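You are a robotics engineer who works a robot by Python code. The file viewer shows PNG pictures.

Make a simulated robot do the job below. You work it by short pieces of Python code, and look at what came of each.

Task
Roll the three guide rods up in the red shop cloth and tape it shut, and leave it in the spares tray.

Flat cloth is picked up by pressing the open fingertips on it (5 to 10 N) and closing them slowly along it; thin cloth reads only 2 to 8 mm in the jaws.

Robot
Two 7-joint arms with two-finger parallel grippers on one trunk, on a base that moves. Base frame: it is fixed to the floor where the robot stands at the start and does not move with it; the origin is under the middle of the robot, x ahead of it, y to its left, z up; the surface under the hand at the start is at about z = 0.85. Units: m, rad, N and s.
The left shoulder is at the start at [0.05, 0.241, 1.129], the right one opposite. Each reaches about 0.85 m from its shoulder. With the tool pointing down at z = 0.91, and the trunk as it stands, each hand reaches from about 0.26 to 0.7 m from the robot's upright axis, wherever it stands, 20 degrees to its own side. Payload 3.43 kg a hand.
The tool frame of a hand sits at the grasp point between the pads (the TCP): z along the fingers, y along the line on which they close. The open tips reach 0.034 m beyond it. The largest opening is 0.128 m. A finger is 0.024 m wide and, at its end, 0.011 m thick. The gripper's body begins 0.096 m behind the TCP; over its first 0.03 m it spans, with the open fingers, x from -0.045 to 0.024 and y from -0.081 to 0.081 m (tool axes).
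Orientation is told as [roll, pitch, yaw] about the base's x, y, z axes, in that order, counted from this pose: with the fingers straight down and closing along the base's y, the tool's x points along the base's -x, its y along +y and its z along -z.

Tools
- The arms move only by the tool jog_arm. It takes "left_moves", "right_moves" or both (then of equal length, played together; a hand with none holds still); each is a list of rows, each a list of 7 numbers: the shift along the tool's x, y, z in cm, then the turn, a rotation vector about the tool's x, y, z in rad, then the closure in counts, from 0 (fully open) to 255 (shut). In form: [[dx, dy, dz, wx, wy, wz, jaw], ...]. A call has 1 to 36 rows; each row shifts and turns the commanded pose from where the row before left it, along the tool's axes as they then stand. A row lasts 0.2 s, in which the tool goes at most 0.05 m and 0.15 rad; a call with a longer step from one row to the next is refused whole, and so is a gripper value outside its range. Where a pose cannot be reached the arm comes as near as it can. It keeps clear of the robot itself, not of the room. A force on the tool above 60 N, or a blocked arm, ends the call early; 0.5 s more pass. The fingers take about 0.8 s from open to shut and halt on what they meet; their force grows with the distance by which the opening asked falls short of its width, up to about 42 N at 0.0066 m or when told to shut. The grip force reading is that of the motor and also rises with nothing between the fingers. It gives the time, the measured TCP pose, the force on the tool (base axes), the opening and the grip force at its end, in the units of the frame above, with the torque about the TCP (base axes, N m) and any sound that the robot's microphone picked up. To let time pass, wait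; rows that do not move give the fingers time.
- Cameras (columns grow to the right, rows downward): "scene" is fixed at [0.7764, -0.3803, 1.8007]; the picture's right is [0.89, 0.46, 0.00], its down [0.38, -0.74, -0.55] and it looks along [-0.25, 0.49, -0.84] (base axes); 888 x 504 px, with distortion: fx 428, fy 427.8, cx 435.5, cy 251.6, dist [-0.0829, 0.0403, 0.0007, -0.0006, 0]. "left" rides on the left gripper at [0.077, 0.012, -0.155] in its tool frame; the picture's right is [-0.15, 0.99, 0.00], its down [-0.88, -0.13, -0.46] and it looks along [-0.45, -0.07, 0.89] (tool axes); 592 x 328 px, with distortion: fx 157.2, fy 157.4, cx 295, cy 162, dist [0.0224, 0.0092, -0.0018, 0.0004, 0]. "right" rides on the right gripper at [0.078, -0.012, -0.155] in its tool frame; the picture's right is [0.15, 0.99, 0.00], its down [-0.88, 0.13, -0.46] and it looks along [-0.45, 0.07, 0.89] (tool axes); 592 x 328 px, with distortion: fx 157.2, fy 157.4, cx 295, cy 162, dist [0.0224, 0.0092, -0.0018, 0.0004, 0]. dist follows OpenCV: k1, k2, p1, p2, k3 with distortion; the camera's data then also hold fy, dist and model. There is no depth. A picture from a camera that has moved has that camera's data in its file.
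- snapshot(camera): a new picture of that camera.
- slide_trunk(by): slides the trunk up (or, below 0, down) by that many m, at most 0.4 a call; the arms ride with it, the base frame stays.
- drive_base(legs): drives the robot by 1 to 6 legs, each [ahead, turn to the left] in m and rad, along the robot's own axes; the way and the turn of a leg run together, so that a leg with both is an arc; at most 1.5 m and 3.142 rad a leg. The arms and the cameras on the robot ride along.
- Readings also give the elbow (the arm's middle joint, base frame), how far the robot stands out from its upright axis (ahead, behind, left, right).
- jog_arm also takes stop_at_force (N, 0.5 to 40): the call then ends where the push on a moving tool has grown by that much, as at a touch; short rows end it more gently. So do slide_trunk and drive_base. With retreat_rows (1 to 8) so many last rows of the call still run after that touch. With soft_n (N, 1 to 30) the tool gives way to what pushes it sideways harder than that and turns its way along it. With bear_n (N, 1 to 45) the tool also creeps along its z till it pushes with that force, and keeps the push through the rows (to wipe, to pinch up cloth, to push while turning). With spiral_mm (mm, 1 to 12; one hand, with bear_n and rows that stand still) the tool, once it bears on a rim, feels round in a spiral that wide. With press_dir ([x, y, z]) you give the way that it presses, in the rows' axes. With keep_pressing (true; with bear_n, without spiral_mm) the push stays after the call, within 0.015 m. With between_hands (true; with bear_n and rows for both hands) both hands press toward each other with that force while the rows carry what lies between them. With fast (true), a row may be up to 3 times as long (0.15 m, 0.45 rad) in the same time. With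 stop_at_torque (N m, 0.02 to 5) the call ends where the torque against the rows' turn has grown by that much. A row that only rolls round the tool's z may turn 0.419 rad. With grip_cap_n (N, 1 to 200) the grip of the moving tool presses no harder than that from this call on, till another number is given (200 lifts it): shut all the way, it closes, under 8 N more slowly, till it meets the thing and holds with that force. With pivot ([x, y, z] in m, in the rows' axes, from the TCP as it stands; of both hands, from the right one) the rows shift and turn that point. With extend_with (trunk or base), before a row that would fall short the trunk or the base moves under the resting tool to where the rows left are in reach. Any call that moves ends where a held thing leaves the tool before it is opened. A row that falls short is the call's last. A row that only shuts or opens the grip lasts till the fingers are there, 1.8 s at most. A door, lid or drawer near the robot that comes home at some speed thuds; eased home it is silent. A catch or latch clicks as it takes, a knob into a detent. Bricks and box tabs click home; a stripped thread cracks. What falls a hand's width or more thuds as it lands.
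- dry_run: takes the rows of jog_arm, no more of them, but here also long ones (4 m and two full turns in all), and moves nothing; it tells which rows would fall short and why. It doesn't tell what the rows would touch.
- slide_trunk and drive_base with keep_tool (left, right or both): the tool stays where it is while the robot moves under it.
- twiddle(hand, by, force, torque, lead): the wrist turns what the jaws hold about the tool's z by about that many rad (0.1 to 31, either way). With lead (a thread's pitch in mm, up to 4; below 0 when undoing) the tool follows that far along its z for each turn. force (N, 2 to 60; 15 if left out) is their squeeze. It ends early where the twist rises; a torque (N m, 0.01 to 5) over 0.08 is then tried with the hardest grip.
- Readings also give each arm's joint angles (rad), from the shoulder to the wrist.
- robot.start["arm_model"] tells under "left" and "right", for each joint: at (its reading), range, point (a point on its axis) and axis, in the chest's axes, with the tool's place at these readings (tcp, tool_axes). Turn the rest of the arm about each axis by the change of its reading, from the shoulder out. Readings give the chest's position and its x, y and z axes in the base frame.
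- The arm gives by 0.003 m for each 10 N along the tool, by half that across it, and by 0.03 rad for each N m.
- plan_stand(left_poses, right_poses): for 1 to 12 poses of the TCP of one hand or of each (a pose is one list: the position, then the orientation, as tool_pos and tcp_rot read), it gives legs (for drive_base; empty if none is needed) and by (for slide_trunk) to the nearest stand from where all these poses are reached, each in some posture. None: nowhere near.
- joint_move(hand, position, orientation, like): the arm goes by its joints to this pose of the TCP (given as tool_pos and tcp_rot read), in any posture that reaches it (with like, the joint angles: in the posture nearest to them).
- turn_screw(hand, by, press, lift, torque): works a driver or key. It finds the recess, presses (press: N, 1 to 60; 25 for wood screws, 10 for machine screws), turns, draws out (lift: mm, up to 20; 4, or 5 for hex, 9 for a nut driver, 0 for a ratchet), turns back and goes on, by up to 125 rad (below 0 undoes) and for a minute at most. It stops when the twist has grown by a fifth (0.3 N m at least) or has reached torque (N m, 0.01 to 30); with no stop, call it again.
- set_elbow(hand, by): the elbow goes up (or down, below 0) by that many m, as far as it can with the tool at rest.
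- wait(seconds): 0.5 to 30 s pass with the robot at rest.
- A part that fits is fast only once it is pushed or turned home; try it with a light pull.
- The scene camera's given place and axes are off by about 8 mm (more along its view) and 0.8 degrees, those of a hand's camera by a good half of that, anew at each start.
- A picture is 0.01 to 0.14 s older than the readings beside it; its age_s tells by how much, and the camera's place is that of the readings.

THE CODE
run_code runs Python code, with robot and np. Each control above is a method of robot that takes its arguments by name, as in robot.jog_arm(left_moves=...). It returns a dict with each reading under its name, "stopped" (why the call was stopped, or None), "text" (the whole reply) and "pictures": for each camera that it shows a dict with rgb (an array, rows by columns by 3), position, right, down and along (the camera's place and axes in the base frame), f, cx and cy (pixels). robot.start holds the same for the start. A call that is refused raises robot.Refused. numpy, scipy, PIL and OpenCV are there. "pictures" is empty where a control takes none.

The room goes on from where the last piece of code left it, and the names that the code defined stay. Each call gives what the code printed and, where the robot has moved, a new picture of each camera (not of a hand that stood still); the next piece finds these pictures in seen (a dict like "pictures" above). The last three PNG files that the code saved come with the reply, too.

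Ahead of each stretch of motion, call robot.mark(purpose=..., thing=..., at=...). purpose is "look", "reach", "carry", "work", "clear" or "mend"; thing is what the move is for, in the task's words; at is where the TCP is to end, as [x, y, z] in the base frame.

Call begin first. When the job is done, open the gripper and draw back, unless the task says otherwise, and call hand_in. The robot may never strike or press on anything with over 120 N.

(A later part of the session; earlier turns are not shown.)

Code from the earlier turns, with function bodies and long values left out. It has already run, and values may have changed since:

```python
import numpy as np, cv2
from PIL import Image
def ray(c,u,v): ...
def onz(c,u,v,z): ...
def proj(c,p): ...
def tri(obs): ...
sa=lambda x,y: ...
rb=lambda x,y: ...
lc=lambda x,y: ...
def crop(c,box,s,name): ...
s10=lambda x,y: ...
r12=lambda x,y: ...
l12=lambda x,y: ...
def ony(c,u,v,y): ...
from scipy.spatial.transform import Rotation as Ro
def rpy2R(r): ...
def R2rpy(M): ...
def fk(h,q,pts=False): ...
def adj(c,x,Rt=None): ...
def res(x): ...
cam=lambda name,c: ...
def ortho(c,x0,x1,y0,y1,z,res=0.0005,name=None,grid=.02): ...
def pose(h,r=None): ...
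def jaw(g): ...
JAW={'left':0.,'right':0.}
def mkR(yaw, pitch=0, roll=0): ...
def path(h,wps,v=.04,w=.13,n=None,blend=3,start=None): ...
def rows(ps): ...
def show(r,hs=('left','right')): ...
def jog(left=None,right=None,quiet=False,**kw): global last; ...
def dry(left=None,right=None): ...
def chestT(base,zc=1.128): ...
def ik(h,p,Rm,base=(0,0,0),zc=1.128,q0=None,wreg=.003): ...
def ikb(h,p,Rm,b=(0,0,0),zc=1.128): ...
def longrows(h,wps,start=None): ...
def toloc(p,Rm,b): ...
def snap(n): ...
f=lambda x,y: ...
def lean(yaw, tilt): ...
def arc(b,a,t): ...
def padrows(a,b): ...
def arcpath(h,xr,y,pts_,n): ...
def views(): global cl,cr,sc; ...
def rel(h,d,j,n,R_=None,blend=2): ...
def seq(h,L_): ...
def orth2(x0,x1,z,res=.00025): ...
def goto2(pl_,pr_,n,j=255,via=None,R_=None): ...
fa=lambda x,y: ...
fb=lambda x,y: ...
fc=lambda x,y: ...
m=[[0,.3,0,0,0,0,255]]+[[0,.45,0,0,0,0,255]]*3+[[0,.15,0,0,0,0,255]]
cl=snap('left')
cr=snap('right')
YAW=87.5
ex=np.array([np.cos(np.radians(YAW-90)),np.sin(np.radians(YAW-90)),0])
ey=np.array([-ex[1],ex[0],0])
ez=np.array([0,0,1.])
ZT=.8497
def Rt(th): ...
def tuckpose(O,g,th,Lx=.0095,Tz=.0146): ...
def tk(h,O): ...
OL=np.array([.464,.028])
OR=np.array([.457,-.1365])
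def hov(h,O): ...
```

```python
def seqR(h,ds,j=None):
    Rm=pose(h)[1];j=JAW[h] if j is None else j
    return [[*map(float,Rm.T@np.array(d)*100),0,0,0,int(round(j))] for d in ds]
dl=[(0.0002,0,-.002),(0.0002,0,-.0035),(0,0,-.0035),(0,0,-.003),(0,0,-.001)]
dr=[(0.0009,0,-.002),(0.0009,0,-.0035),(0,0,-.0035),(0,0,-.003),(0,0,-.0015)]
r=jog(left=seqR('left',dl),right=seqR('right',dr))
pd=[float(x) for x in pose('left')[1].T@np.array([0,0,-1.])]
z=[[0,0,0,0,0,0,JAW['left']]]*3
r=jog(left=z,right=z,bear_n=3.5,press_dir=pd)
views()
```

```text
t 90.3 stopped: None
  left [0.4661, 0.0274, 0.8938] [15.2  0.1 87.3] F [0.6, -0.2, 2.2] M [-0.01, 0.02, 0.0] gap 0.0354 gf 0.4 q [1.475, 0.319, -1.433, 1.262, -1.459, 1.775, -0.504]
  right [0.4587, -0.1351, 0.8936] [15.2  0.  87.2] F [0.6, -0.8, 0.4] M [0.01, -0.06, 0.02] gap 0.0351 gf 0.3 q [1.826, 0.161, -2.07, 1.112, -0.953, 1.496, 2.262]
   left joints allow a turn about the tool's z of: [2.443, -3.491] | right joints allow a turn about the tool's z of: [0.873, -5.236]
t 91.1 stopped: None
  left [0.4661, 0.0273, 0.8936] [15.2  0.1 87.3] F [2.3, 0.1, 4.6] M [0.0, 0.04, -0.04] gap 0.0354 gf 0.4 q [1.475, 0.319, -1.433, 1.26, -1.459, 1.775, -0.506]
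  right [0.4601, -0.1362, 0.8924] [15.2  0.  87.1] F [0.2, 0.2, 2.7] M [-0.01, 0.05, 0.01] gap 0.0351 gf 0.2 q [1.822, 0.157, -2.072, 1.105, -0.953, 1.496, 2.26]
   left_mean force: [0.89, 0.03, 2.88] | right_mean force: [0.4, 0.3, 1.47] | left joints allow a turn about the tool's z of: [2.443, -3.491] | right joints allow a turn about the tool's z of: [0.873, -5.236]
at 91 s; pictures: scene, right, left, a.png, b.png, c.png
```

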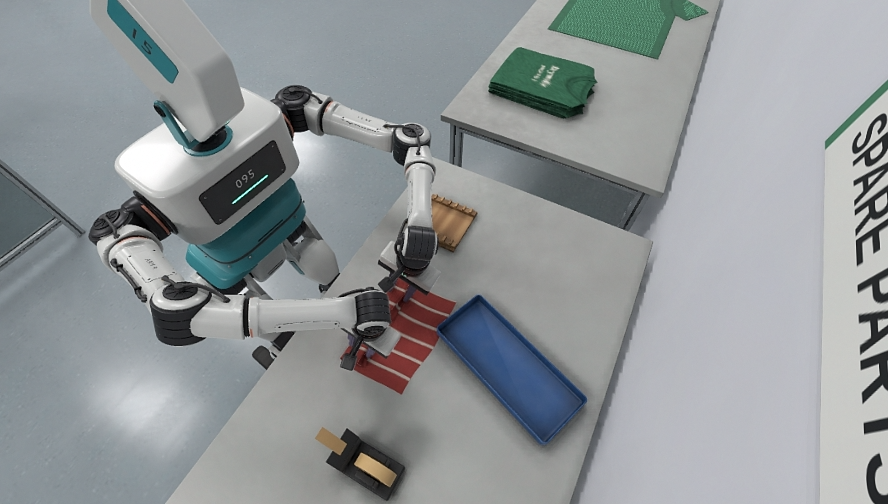

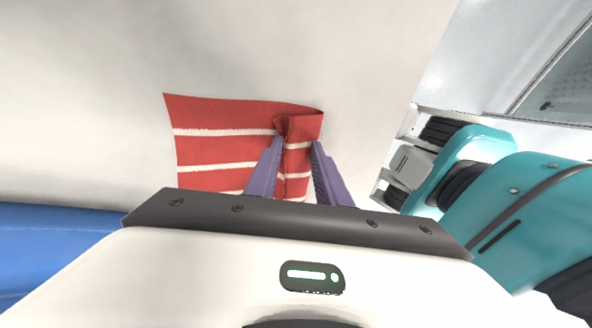

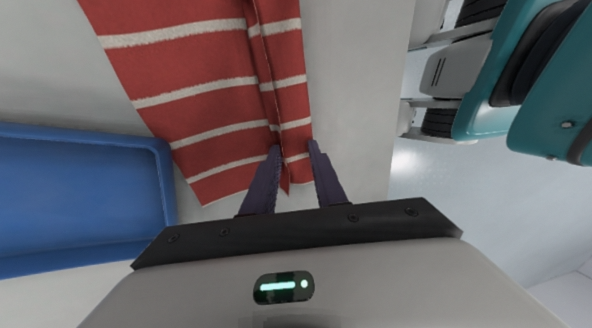

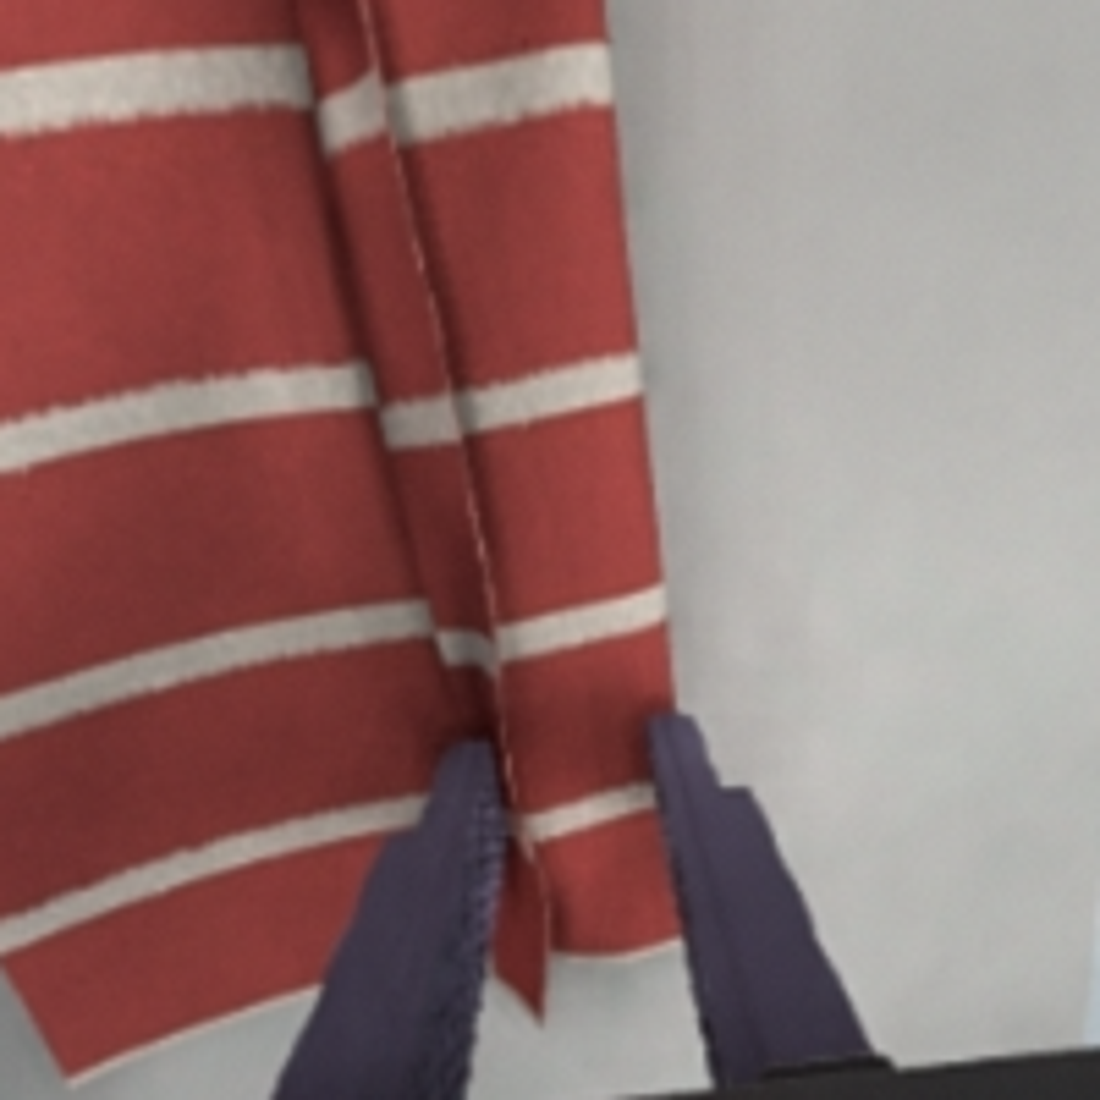

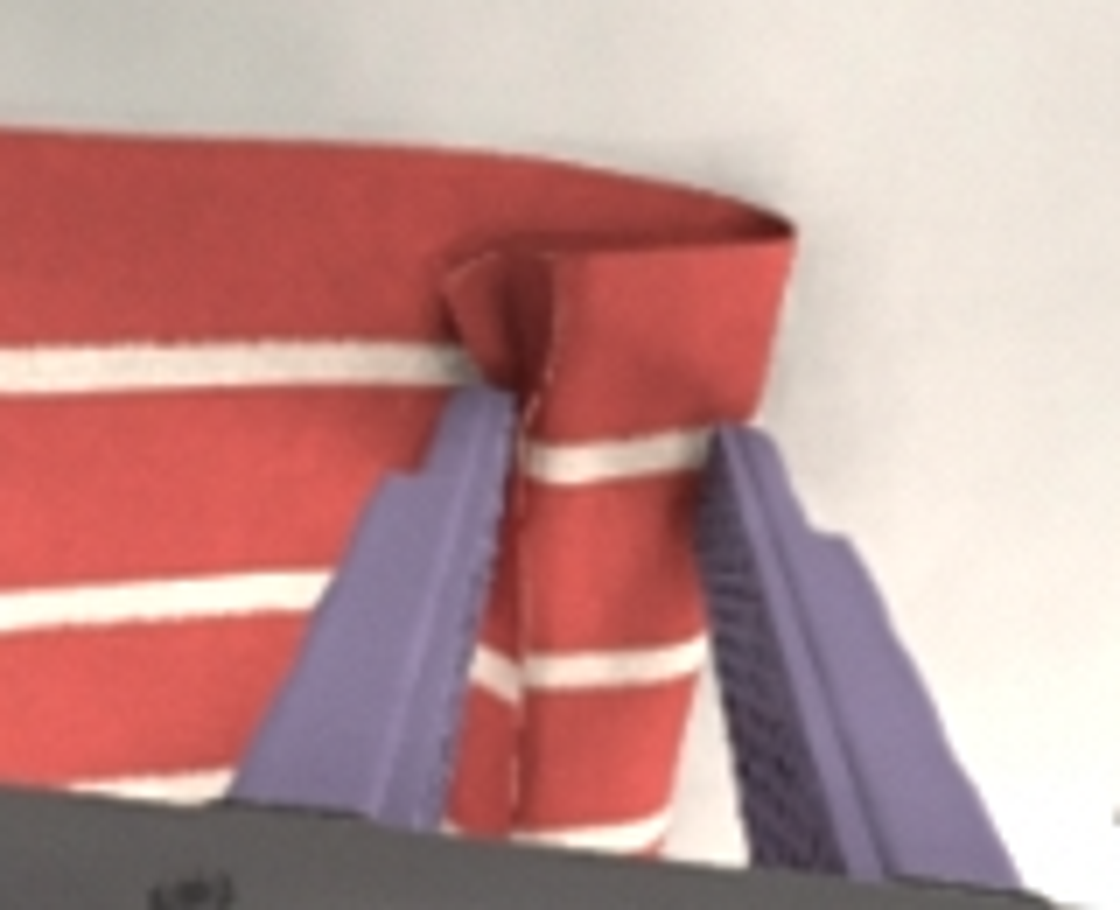

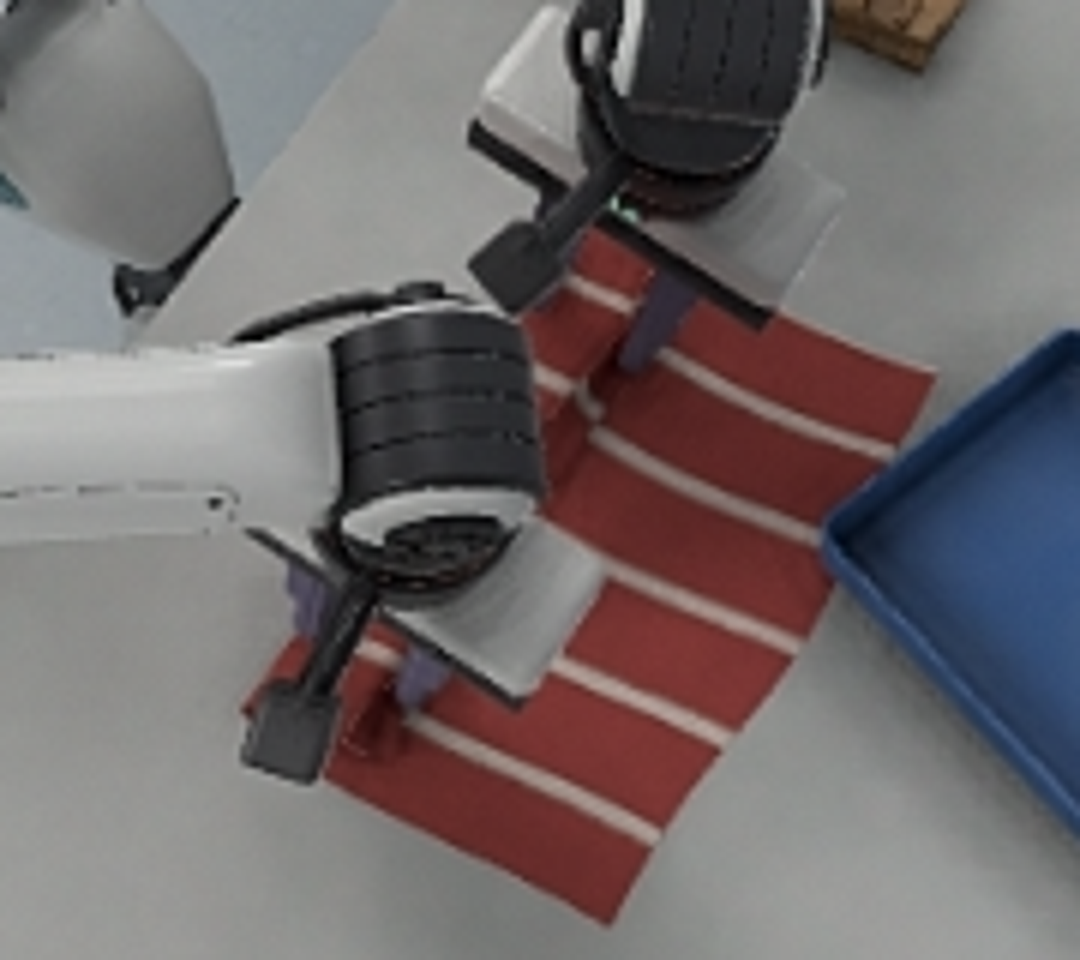

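```python
def feedrows(g0,steps,dg=.0035):
    ps=[];O=np.array([0.,0.])
    thf=lambda g:np.degrees(np.arcsin(.0119/(g+.011)))
    def P_(s):
        g=g0-s;return tuckpose(O+ex[:2]*s,g,thf(g))
    ps=[(*P_(0),jaw(g0))]
    for k in range(steps):
        for fr in (.25,.75,1.):
            ps.append((*P_((k+fr)*dg),jaw(g0-(k+1)*dg)))
    return rows(ps)
m=feedrows(.035,2);print(np.round(m,3))
pd=[float(x) for x in pose('left')[1].T@np.array([0,0,-1.])]
r=jog(left=m,right=m,bear_n=4,press_dir=pd)
views()
```

```text
[[ -0.     -0.145  -0.037  -0.005   0.     -0.    192.   ]
 [  0.     -0.291  -0.075  -0.011  -0.     -0.    192.   ]
 [  0.     -0.146  -0.039  -0.006  -0.      0.    192.   ]
 [ -0.     -0.147  -0.04   -0.006   0.     -0.    199.   ]
 [ -0.     -0.296  -0.082  -0.013  -0.      0.    199.   ]
 [  0.     -0.149  -0.043  -0.007  -0.      0.    199.   ]]
t 93.4 stopped: None
  left [0.477, 0.0269, 0.8908] [18.   0.  87.4] F [0.0, -0.6, 3.5] M [-0.05, 0.11, 0.04] gap 0.0284 gf 3.0 q [1.475, 0.267, -1.436, 1.121, -1.442, 1.808, -0.585]
  right [0.4718, -0.1365, 0.8916] [18.   0.3 87.5] F [-0.7, 0.6, 2.2] M [0.0, 0.08, 0.0] gap 0.028 gf 1.7 q [1.773, 0.091, -2.068, 0.937, -0.932, 1.583, 2.182]
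   left joints allow a turn about the tool's z of: [2.269, -3.665] | right joints allow a turn about the tool's z of: [0.873, -5.236]
at 94 s; pictures: scene, right, left, a.png, b.png, c.png
```

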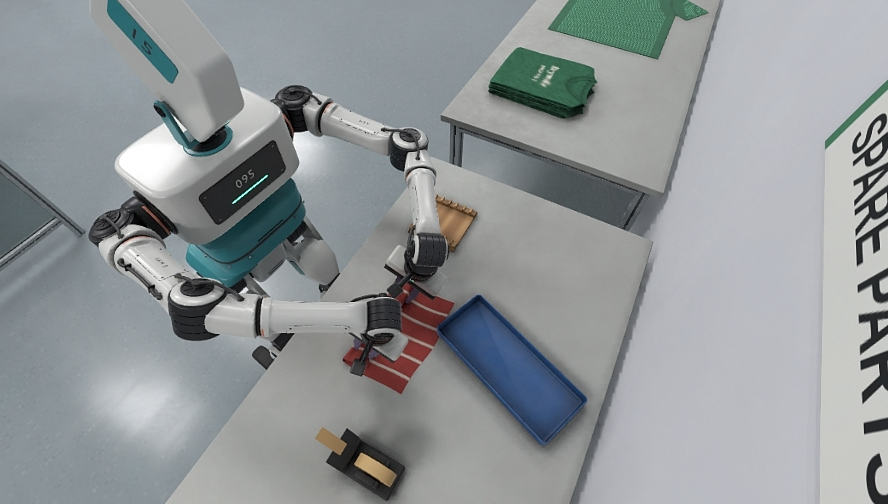

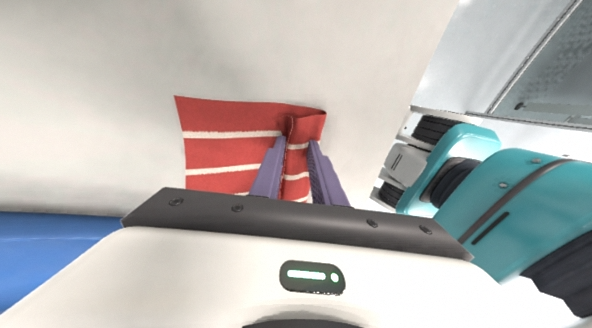

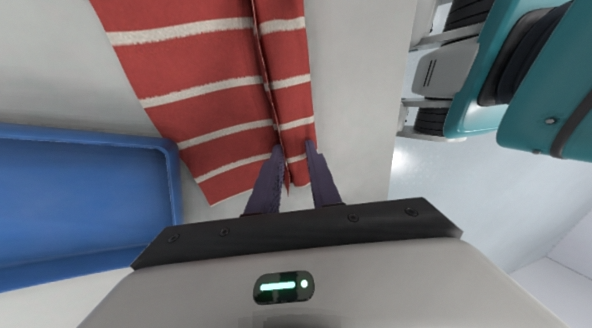

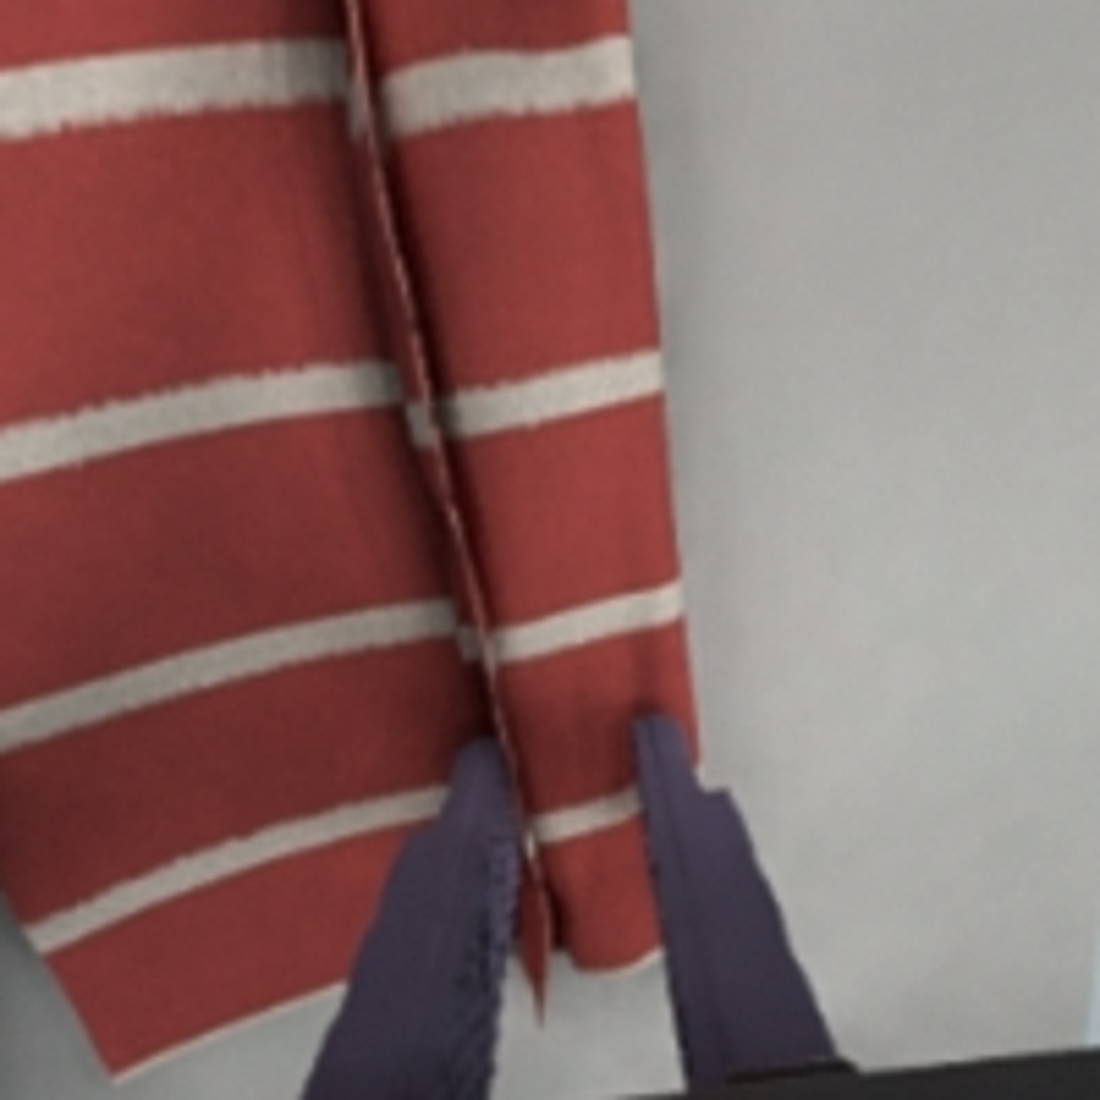

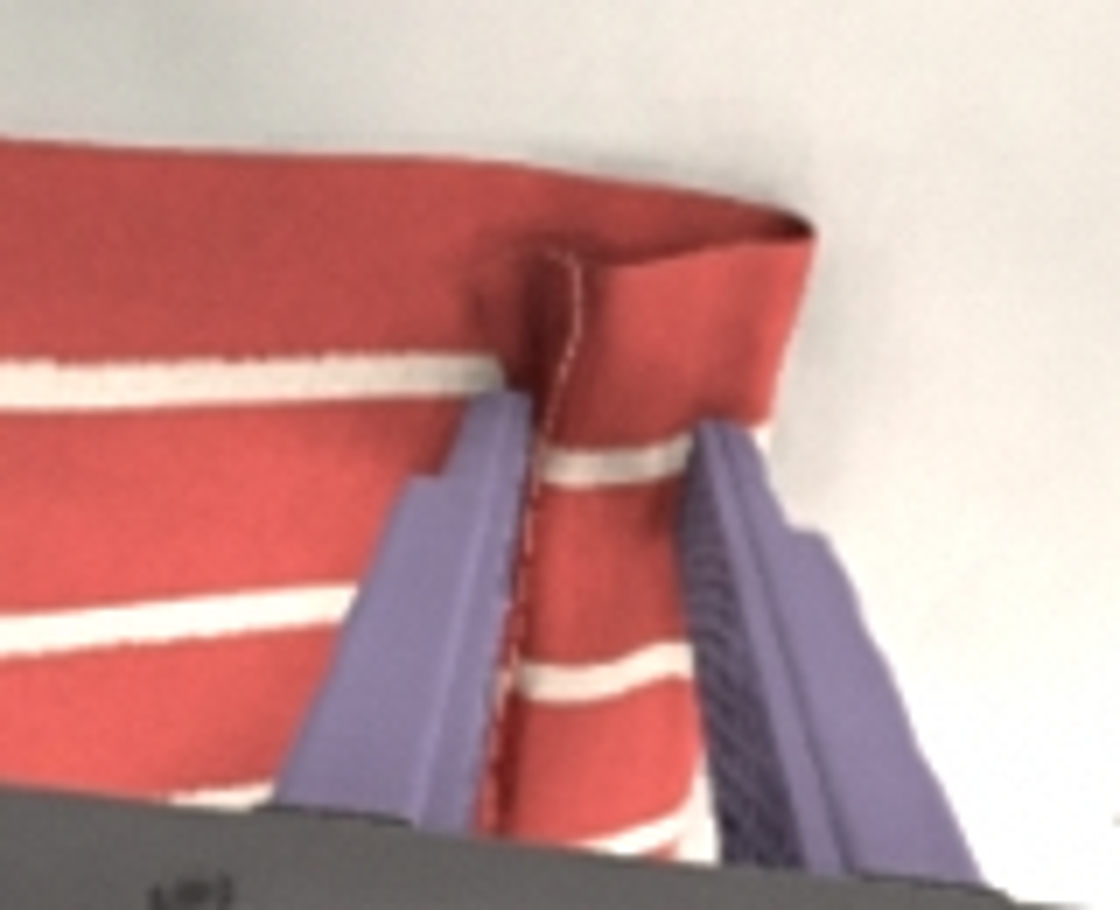

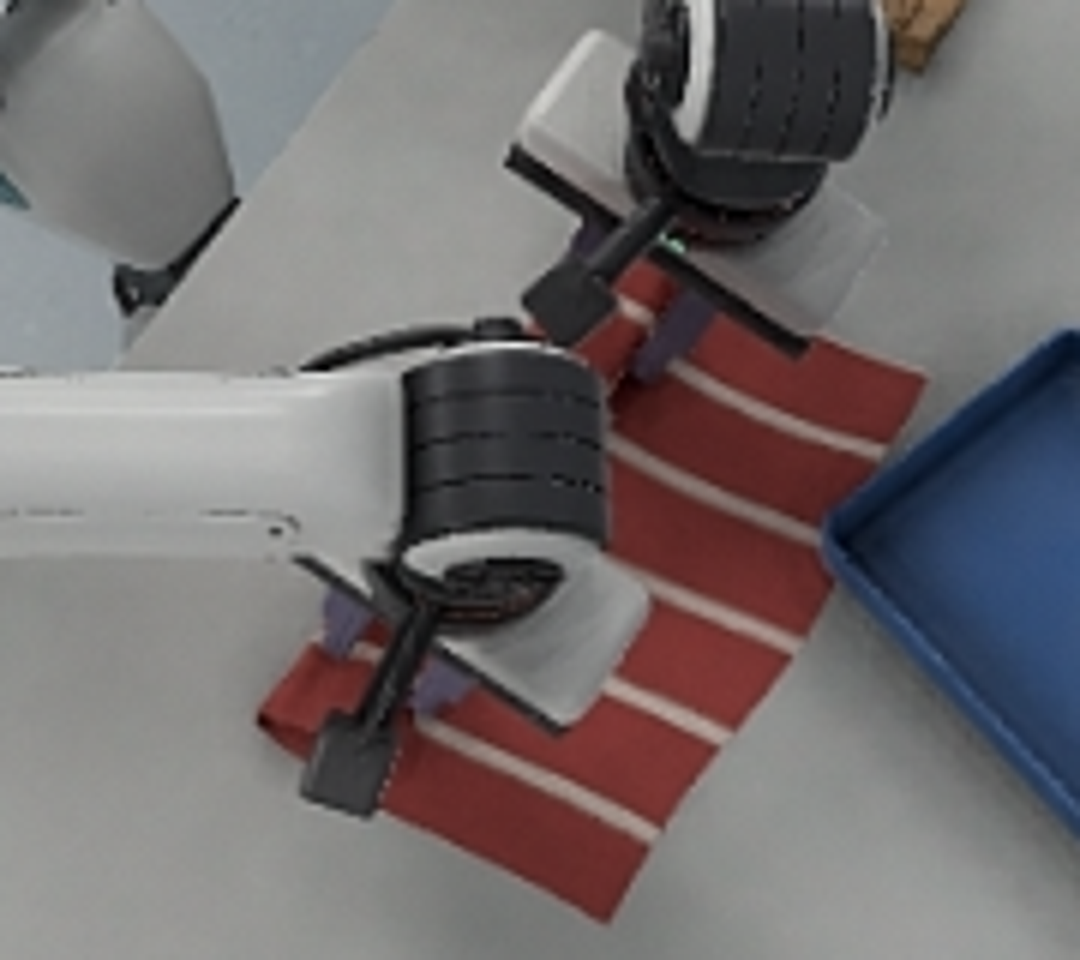

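```python
m=feedrows(.028,3)
pd=[float(x) for x in pose('left')[1].T@np.array([0,0,-1.])]
dry(left=m,right=m)
r=jog(left=m,right=m,bear_n=4,press_dir=pd)
views()
```

```text
every row is in reach
t 96.4 stopped: None
  left [0.4971, 0.0259, 0.8904] [25.   0.  87.6] F [-1.2, -0.9, 3.3] M [-0.01, 0.04, 0.01] gap 0.0164 gf 0.1 q [1.482, 0.122, -1.445, 0.761, -1.41, 1.902, -0.778]
  right [0.4916, -0.1382, 0.8907] [25.1  0.1 87.3] F [0.1, 0.7, 3.9] M [0.08, 0.09, -0.04] gap 0.0167 gf 2.2 q [1.613, -0.154, -2.08, 0.328, -0.918, 1.864, 1.922]
   left joints allow a turn about the tool's z of: [2.094, -3.84] | right joints allow a turn about the tool's z of: [1.047, -4.887]
at 97 s; pictures: scene, right, left, a.png, b.png, c.png
```

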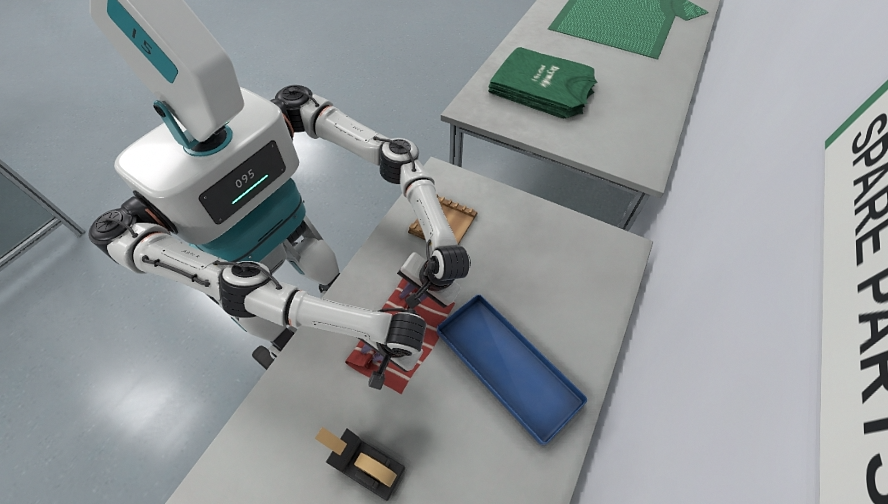

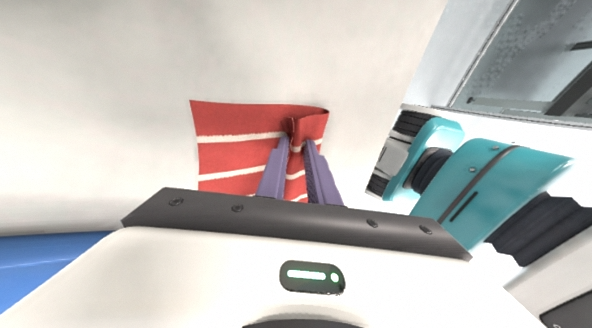

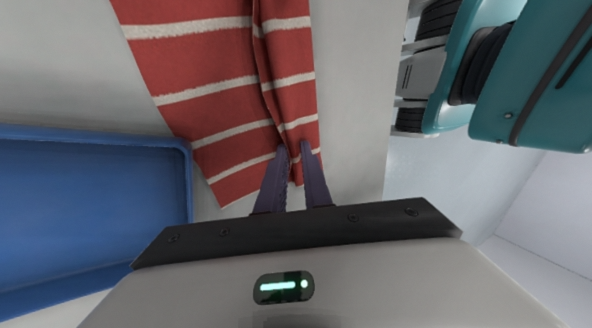

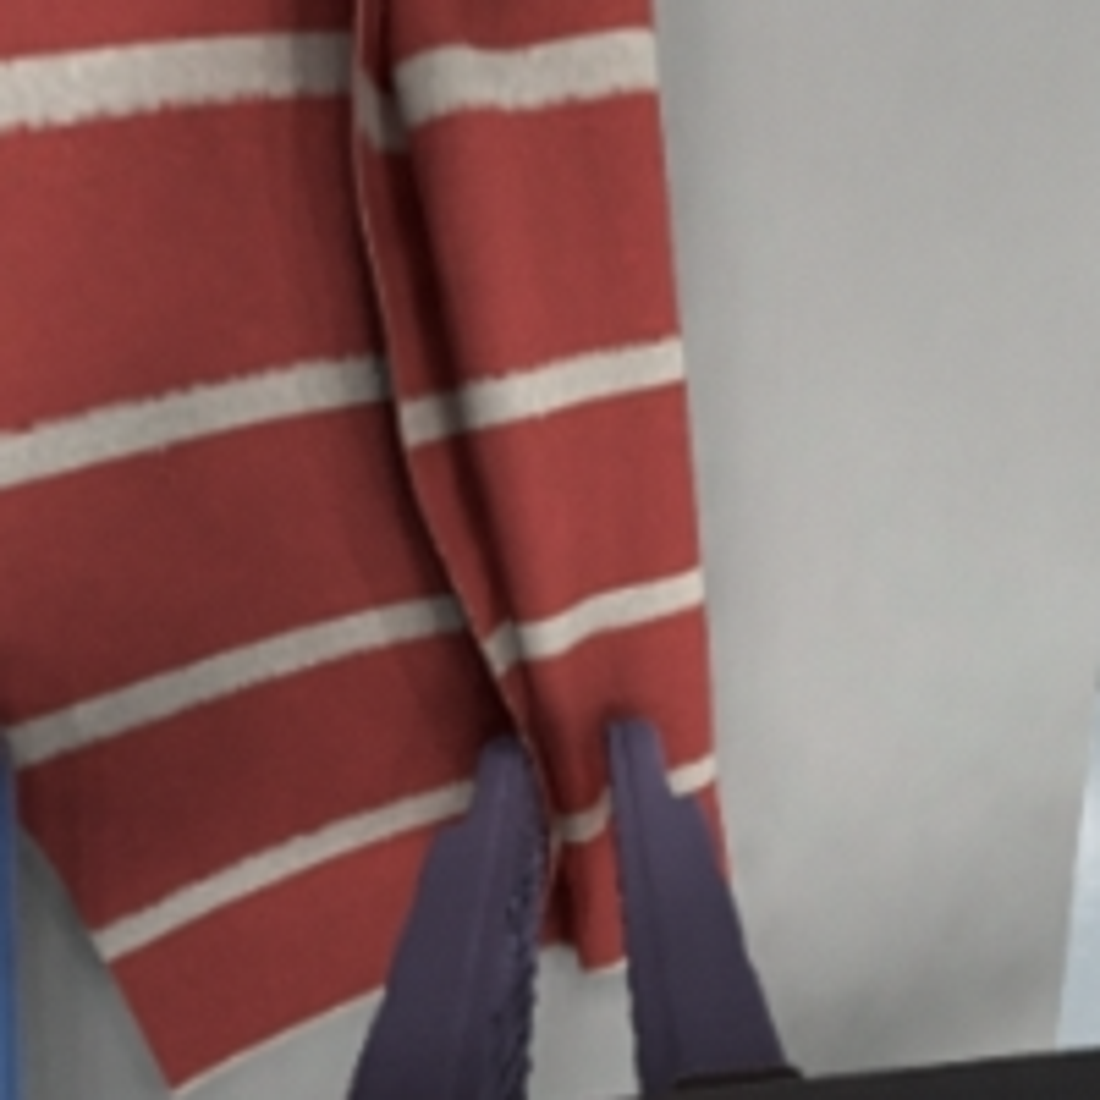

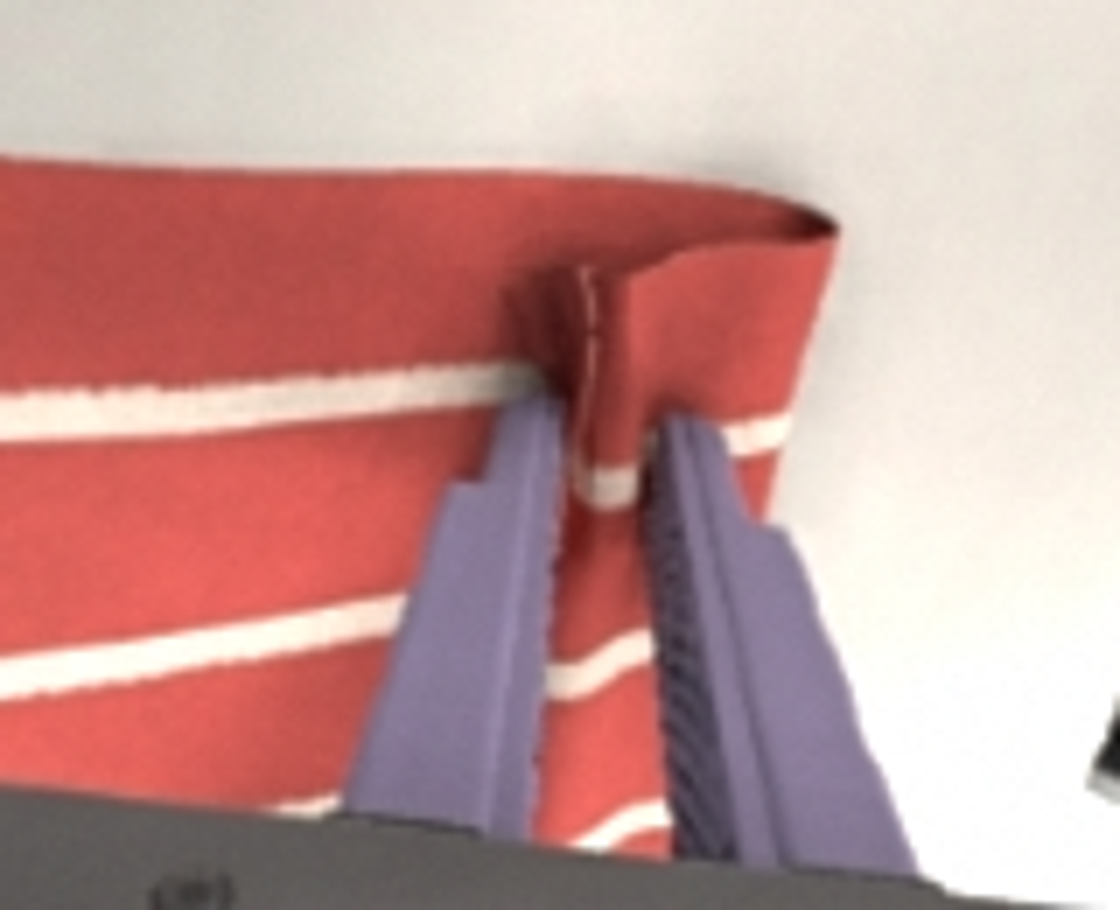

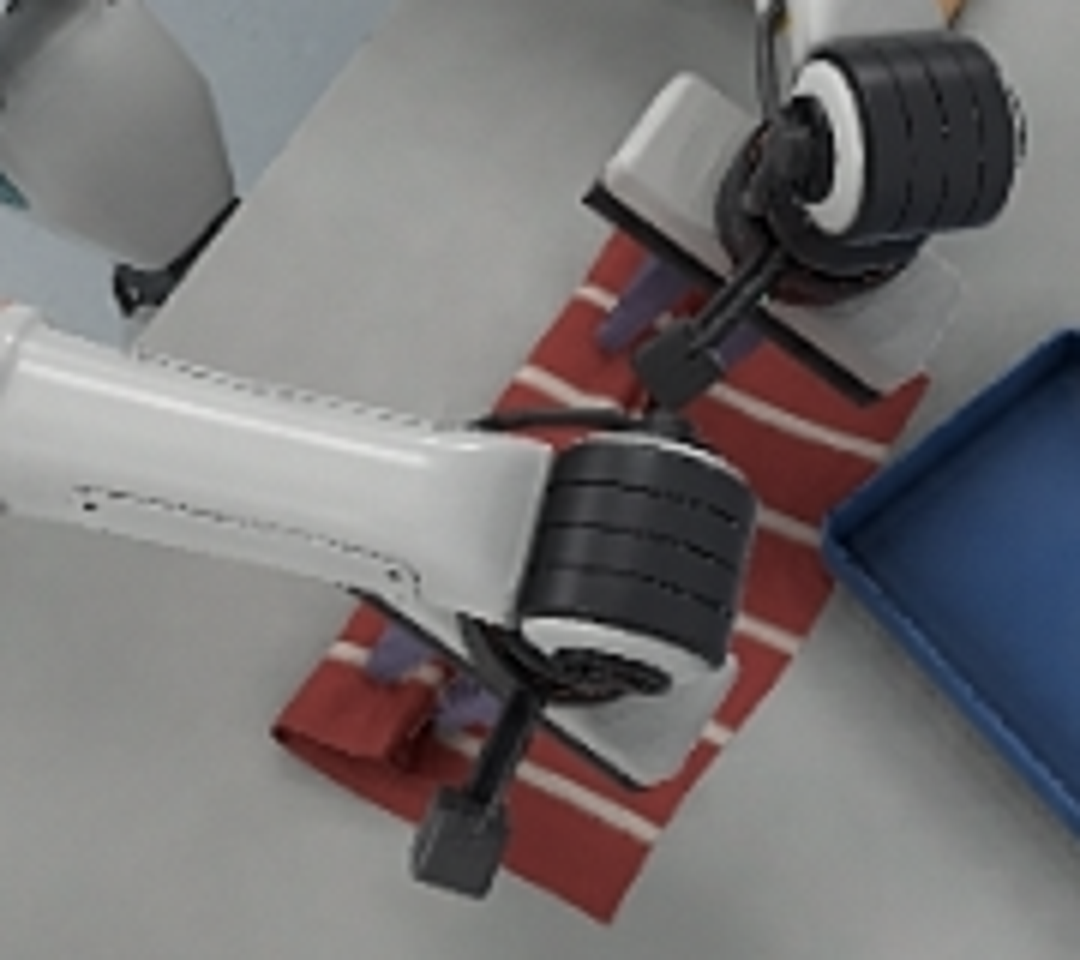

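```python
robot.mark(purpose="work",thing="roll the guide rods up in the red shop cloth",at=[.453,.028,.905])
Rv=mkR(YAW)
def back(h,tgt):
    p0,R_=pose(h)
    return rows(path(h,[(p0+[.005,0,.008],None,jaw(.021),.004),(p0+[.003,0,.022],None,None,.007),(np.array(tgt)+[0,0,.004],Rv,255,.012),(tgt,Rv,255,.004)],n=12,blend=2,w=.09))
r=jog(left=back('left',(.452,.028,.912)),right=back('right',(.445,-.1365,.912)))
views();orth2(.42,.53,.858)
```

```text
t 100.1 stopped: None
  left [0.451, 0.0277, 0.9102] [-0.2  0.5 87.4] F [-0.3, 0.3, -0.2] M [0.01, 0.0, -0.01] gap 0.0 gf 32.4 q [1.574, 0.438, -1.508, 1.632, -1.564, 1.63, -0.271]
  right [0.4442, -0.1364, 0.9088] [-0.2  0.2 87.8] F [1.3, 0.0, 0.1] M [-0.01, 0.0, 0.02] gap 0.0 gf 32.6 q [1.979, 0.318, -2.068, 1.55, -1.159, 1.243, 2.525]
   left joints allow a turn about the tool's z of: [2.618, -3.142] | right joints allow a turn about the tool's z of: [0.698, -5.585]
at 100 s; pictures: scene, right, left, b.png, c.png, d.png
```

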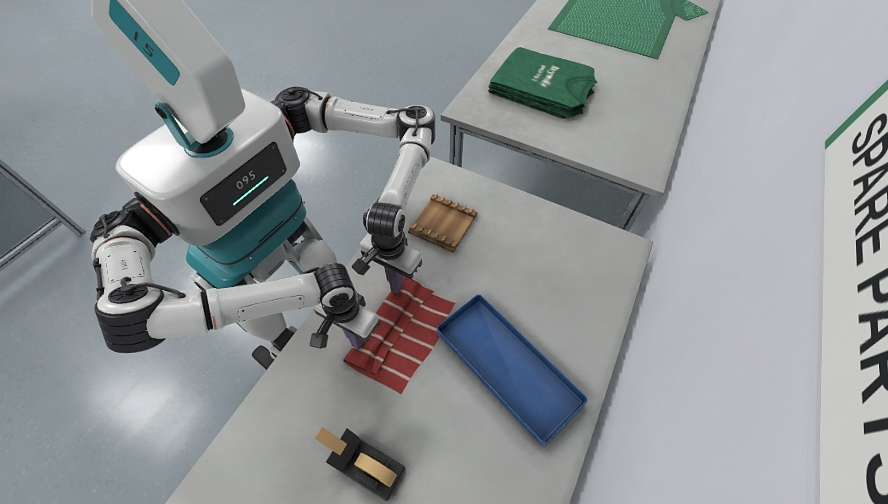

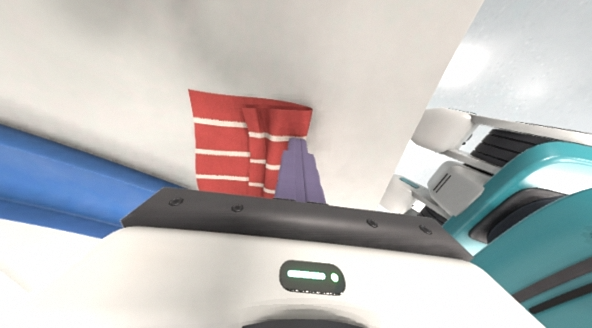

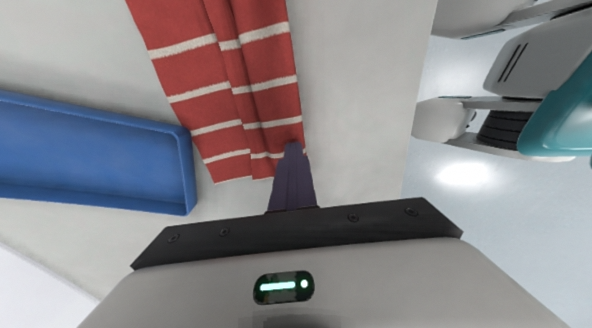

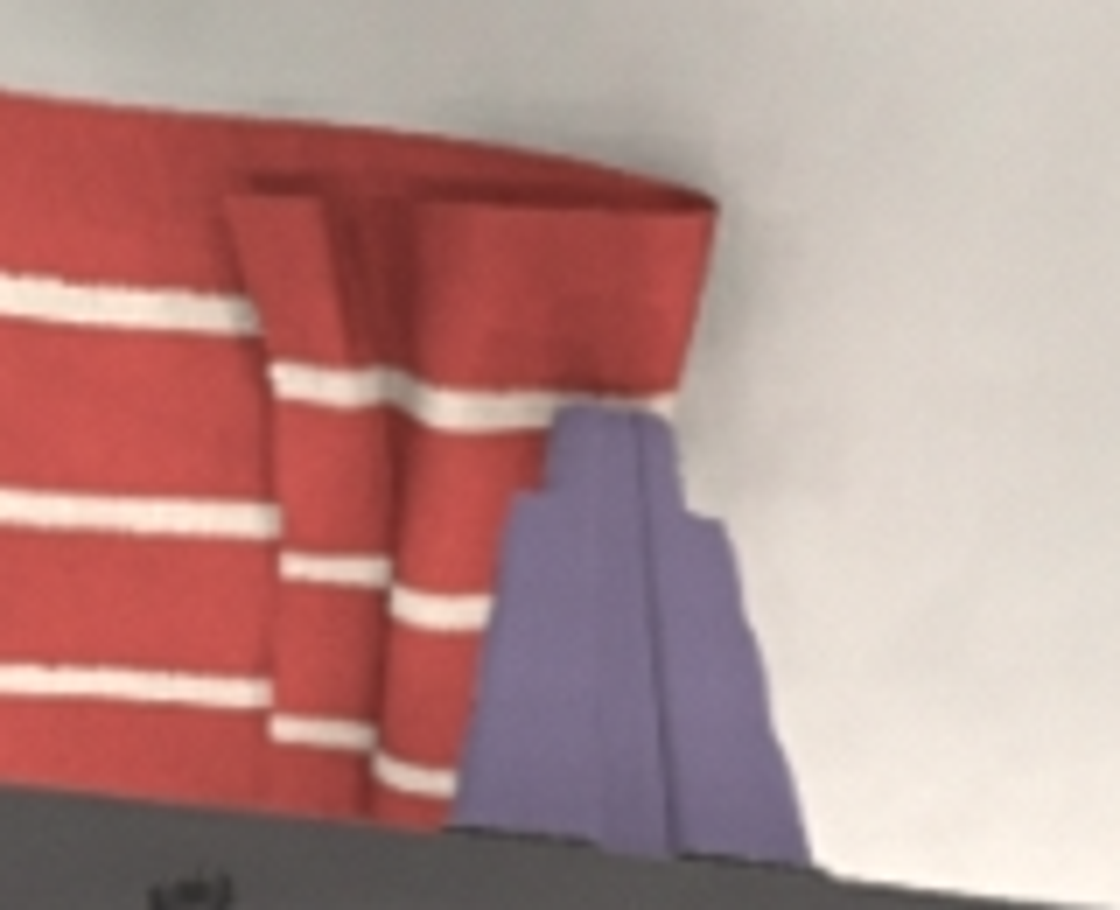

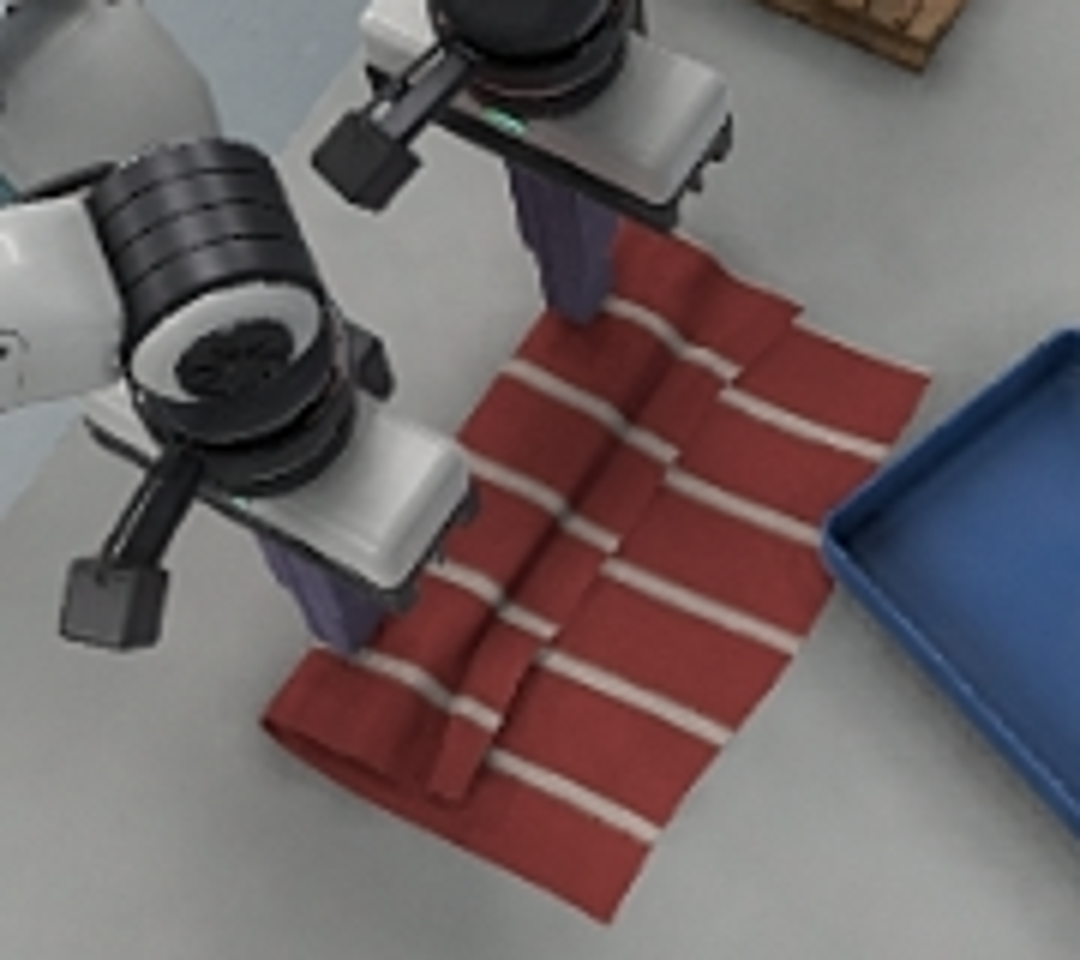

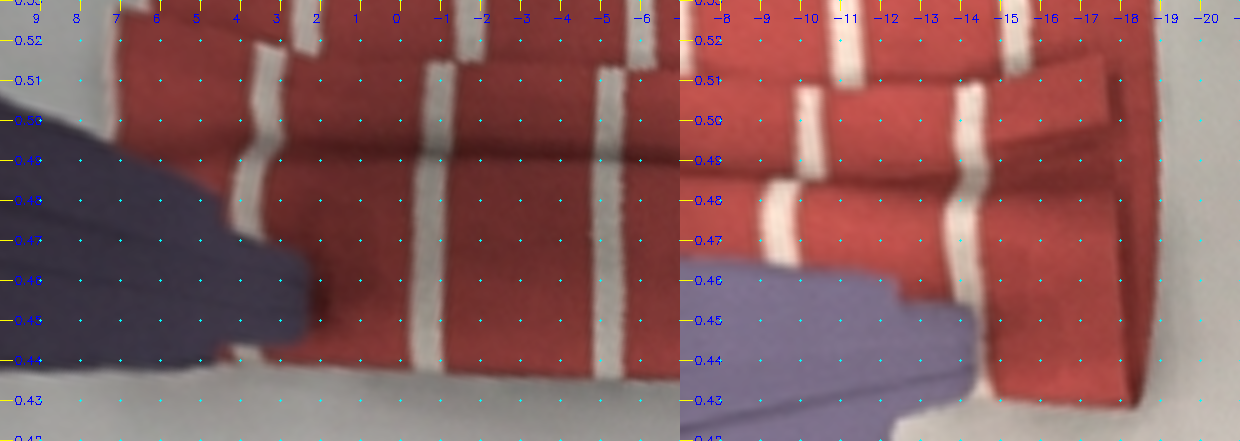

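```python
r=jog(left=seqR('left',[(-.002,0,-.004),(-.001,0,-.004),(0,0,-.001)]),right=seqR('right',[(-.003,0,-.003),(-.002,0,-.004),(0,0,-.001)]),quiet=True)
m=[[0,0,0,0,0,0,255]]*2+[[0,-.2,0,0,0,0,255]]+[[0,-.3,0,0,0,0,255]]*7+[[0,-.1,0,0,0,0,255]]
r=jog(left=m,right=m,bear_n=3.5)
views();crop(cl,(190,10,390,210),5.5,'a.png');orth2(.43,.56,.858)
a=Image.open('a.png');b=Image.open('b.png');w=Image.new('RGB',(a.width+b.width,a.height));w.paste(a,(0,0));w.paste(b,(a.width,0));w.resize((w.width*3//4,w.height*3//4)).save('b.png')
```

```text
t 103.7 stopped: None
  left [0.4718, 0.0273, 0.8996] [-0.2  0.5 87.4] F [0.4, -0.4, 2.9] M [-0.01, 0.01, 0.01] gap 0.0 gf 32.3 q [1.559, 0.415, -1.518, 1.541, -1.583, 1.613, -0.34]
  right [0.4638, -0.1366, 0.8997] [-0.3  0.1 87.6] F [-0.3, -0.3, 3.5] M [0.0, -0.01, -0.03] gap 0.0 gf 32.4 q [1.934, 0.286, -2.07, 1.452, -1.162, 1.248, 2.475]
   left joints allow a turn about the tool's z of: [2.618, -3.316] | right joints allow a turn about the tool's z of: [0.698, -5.411]
at 104 s; pictures: scene, right, left, a.png, d.png, b.png
```

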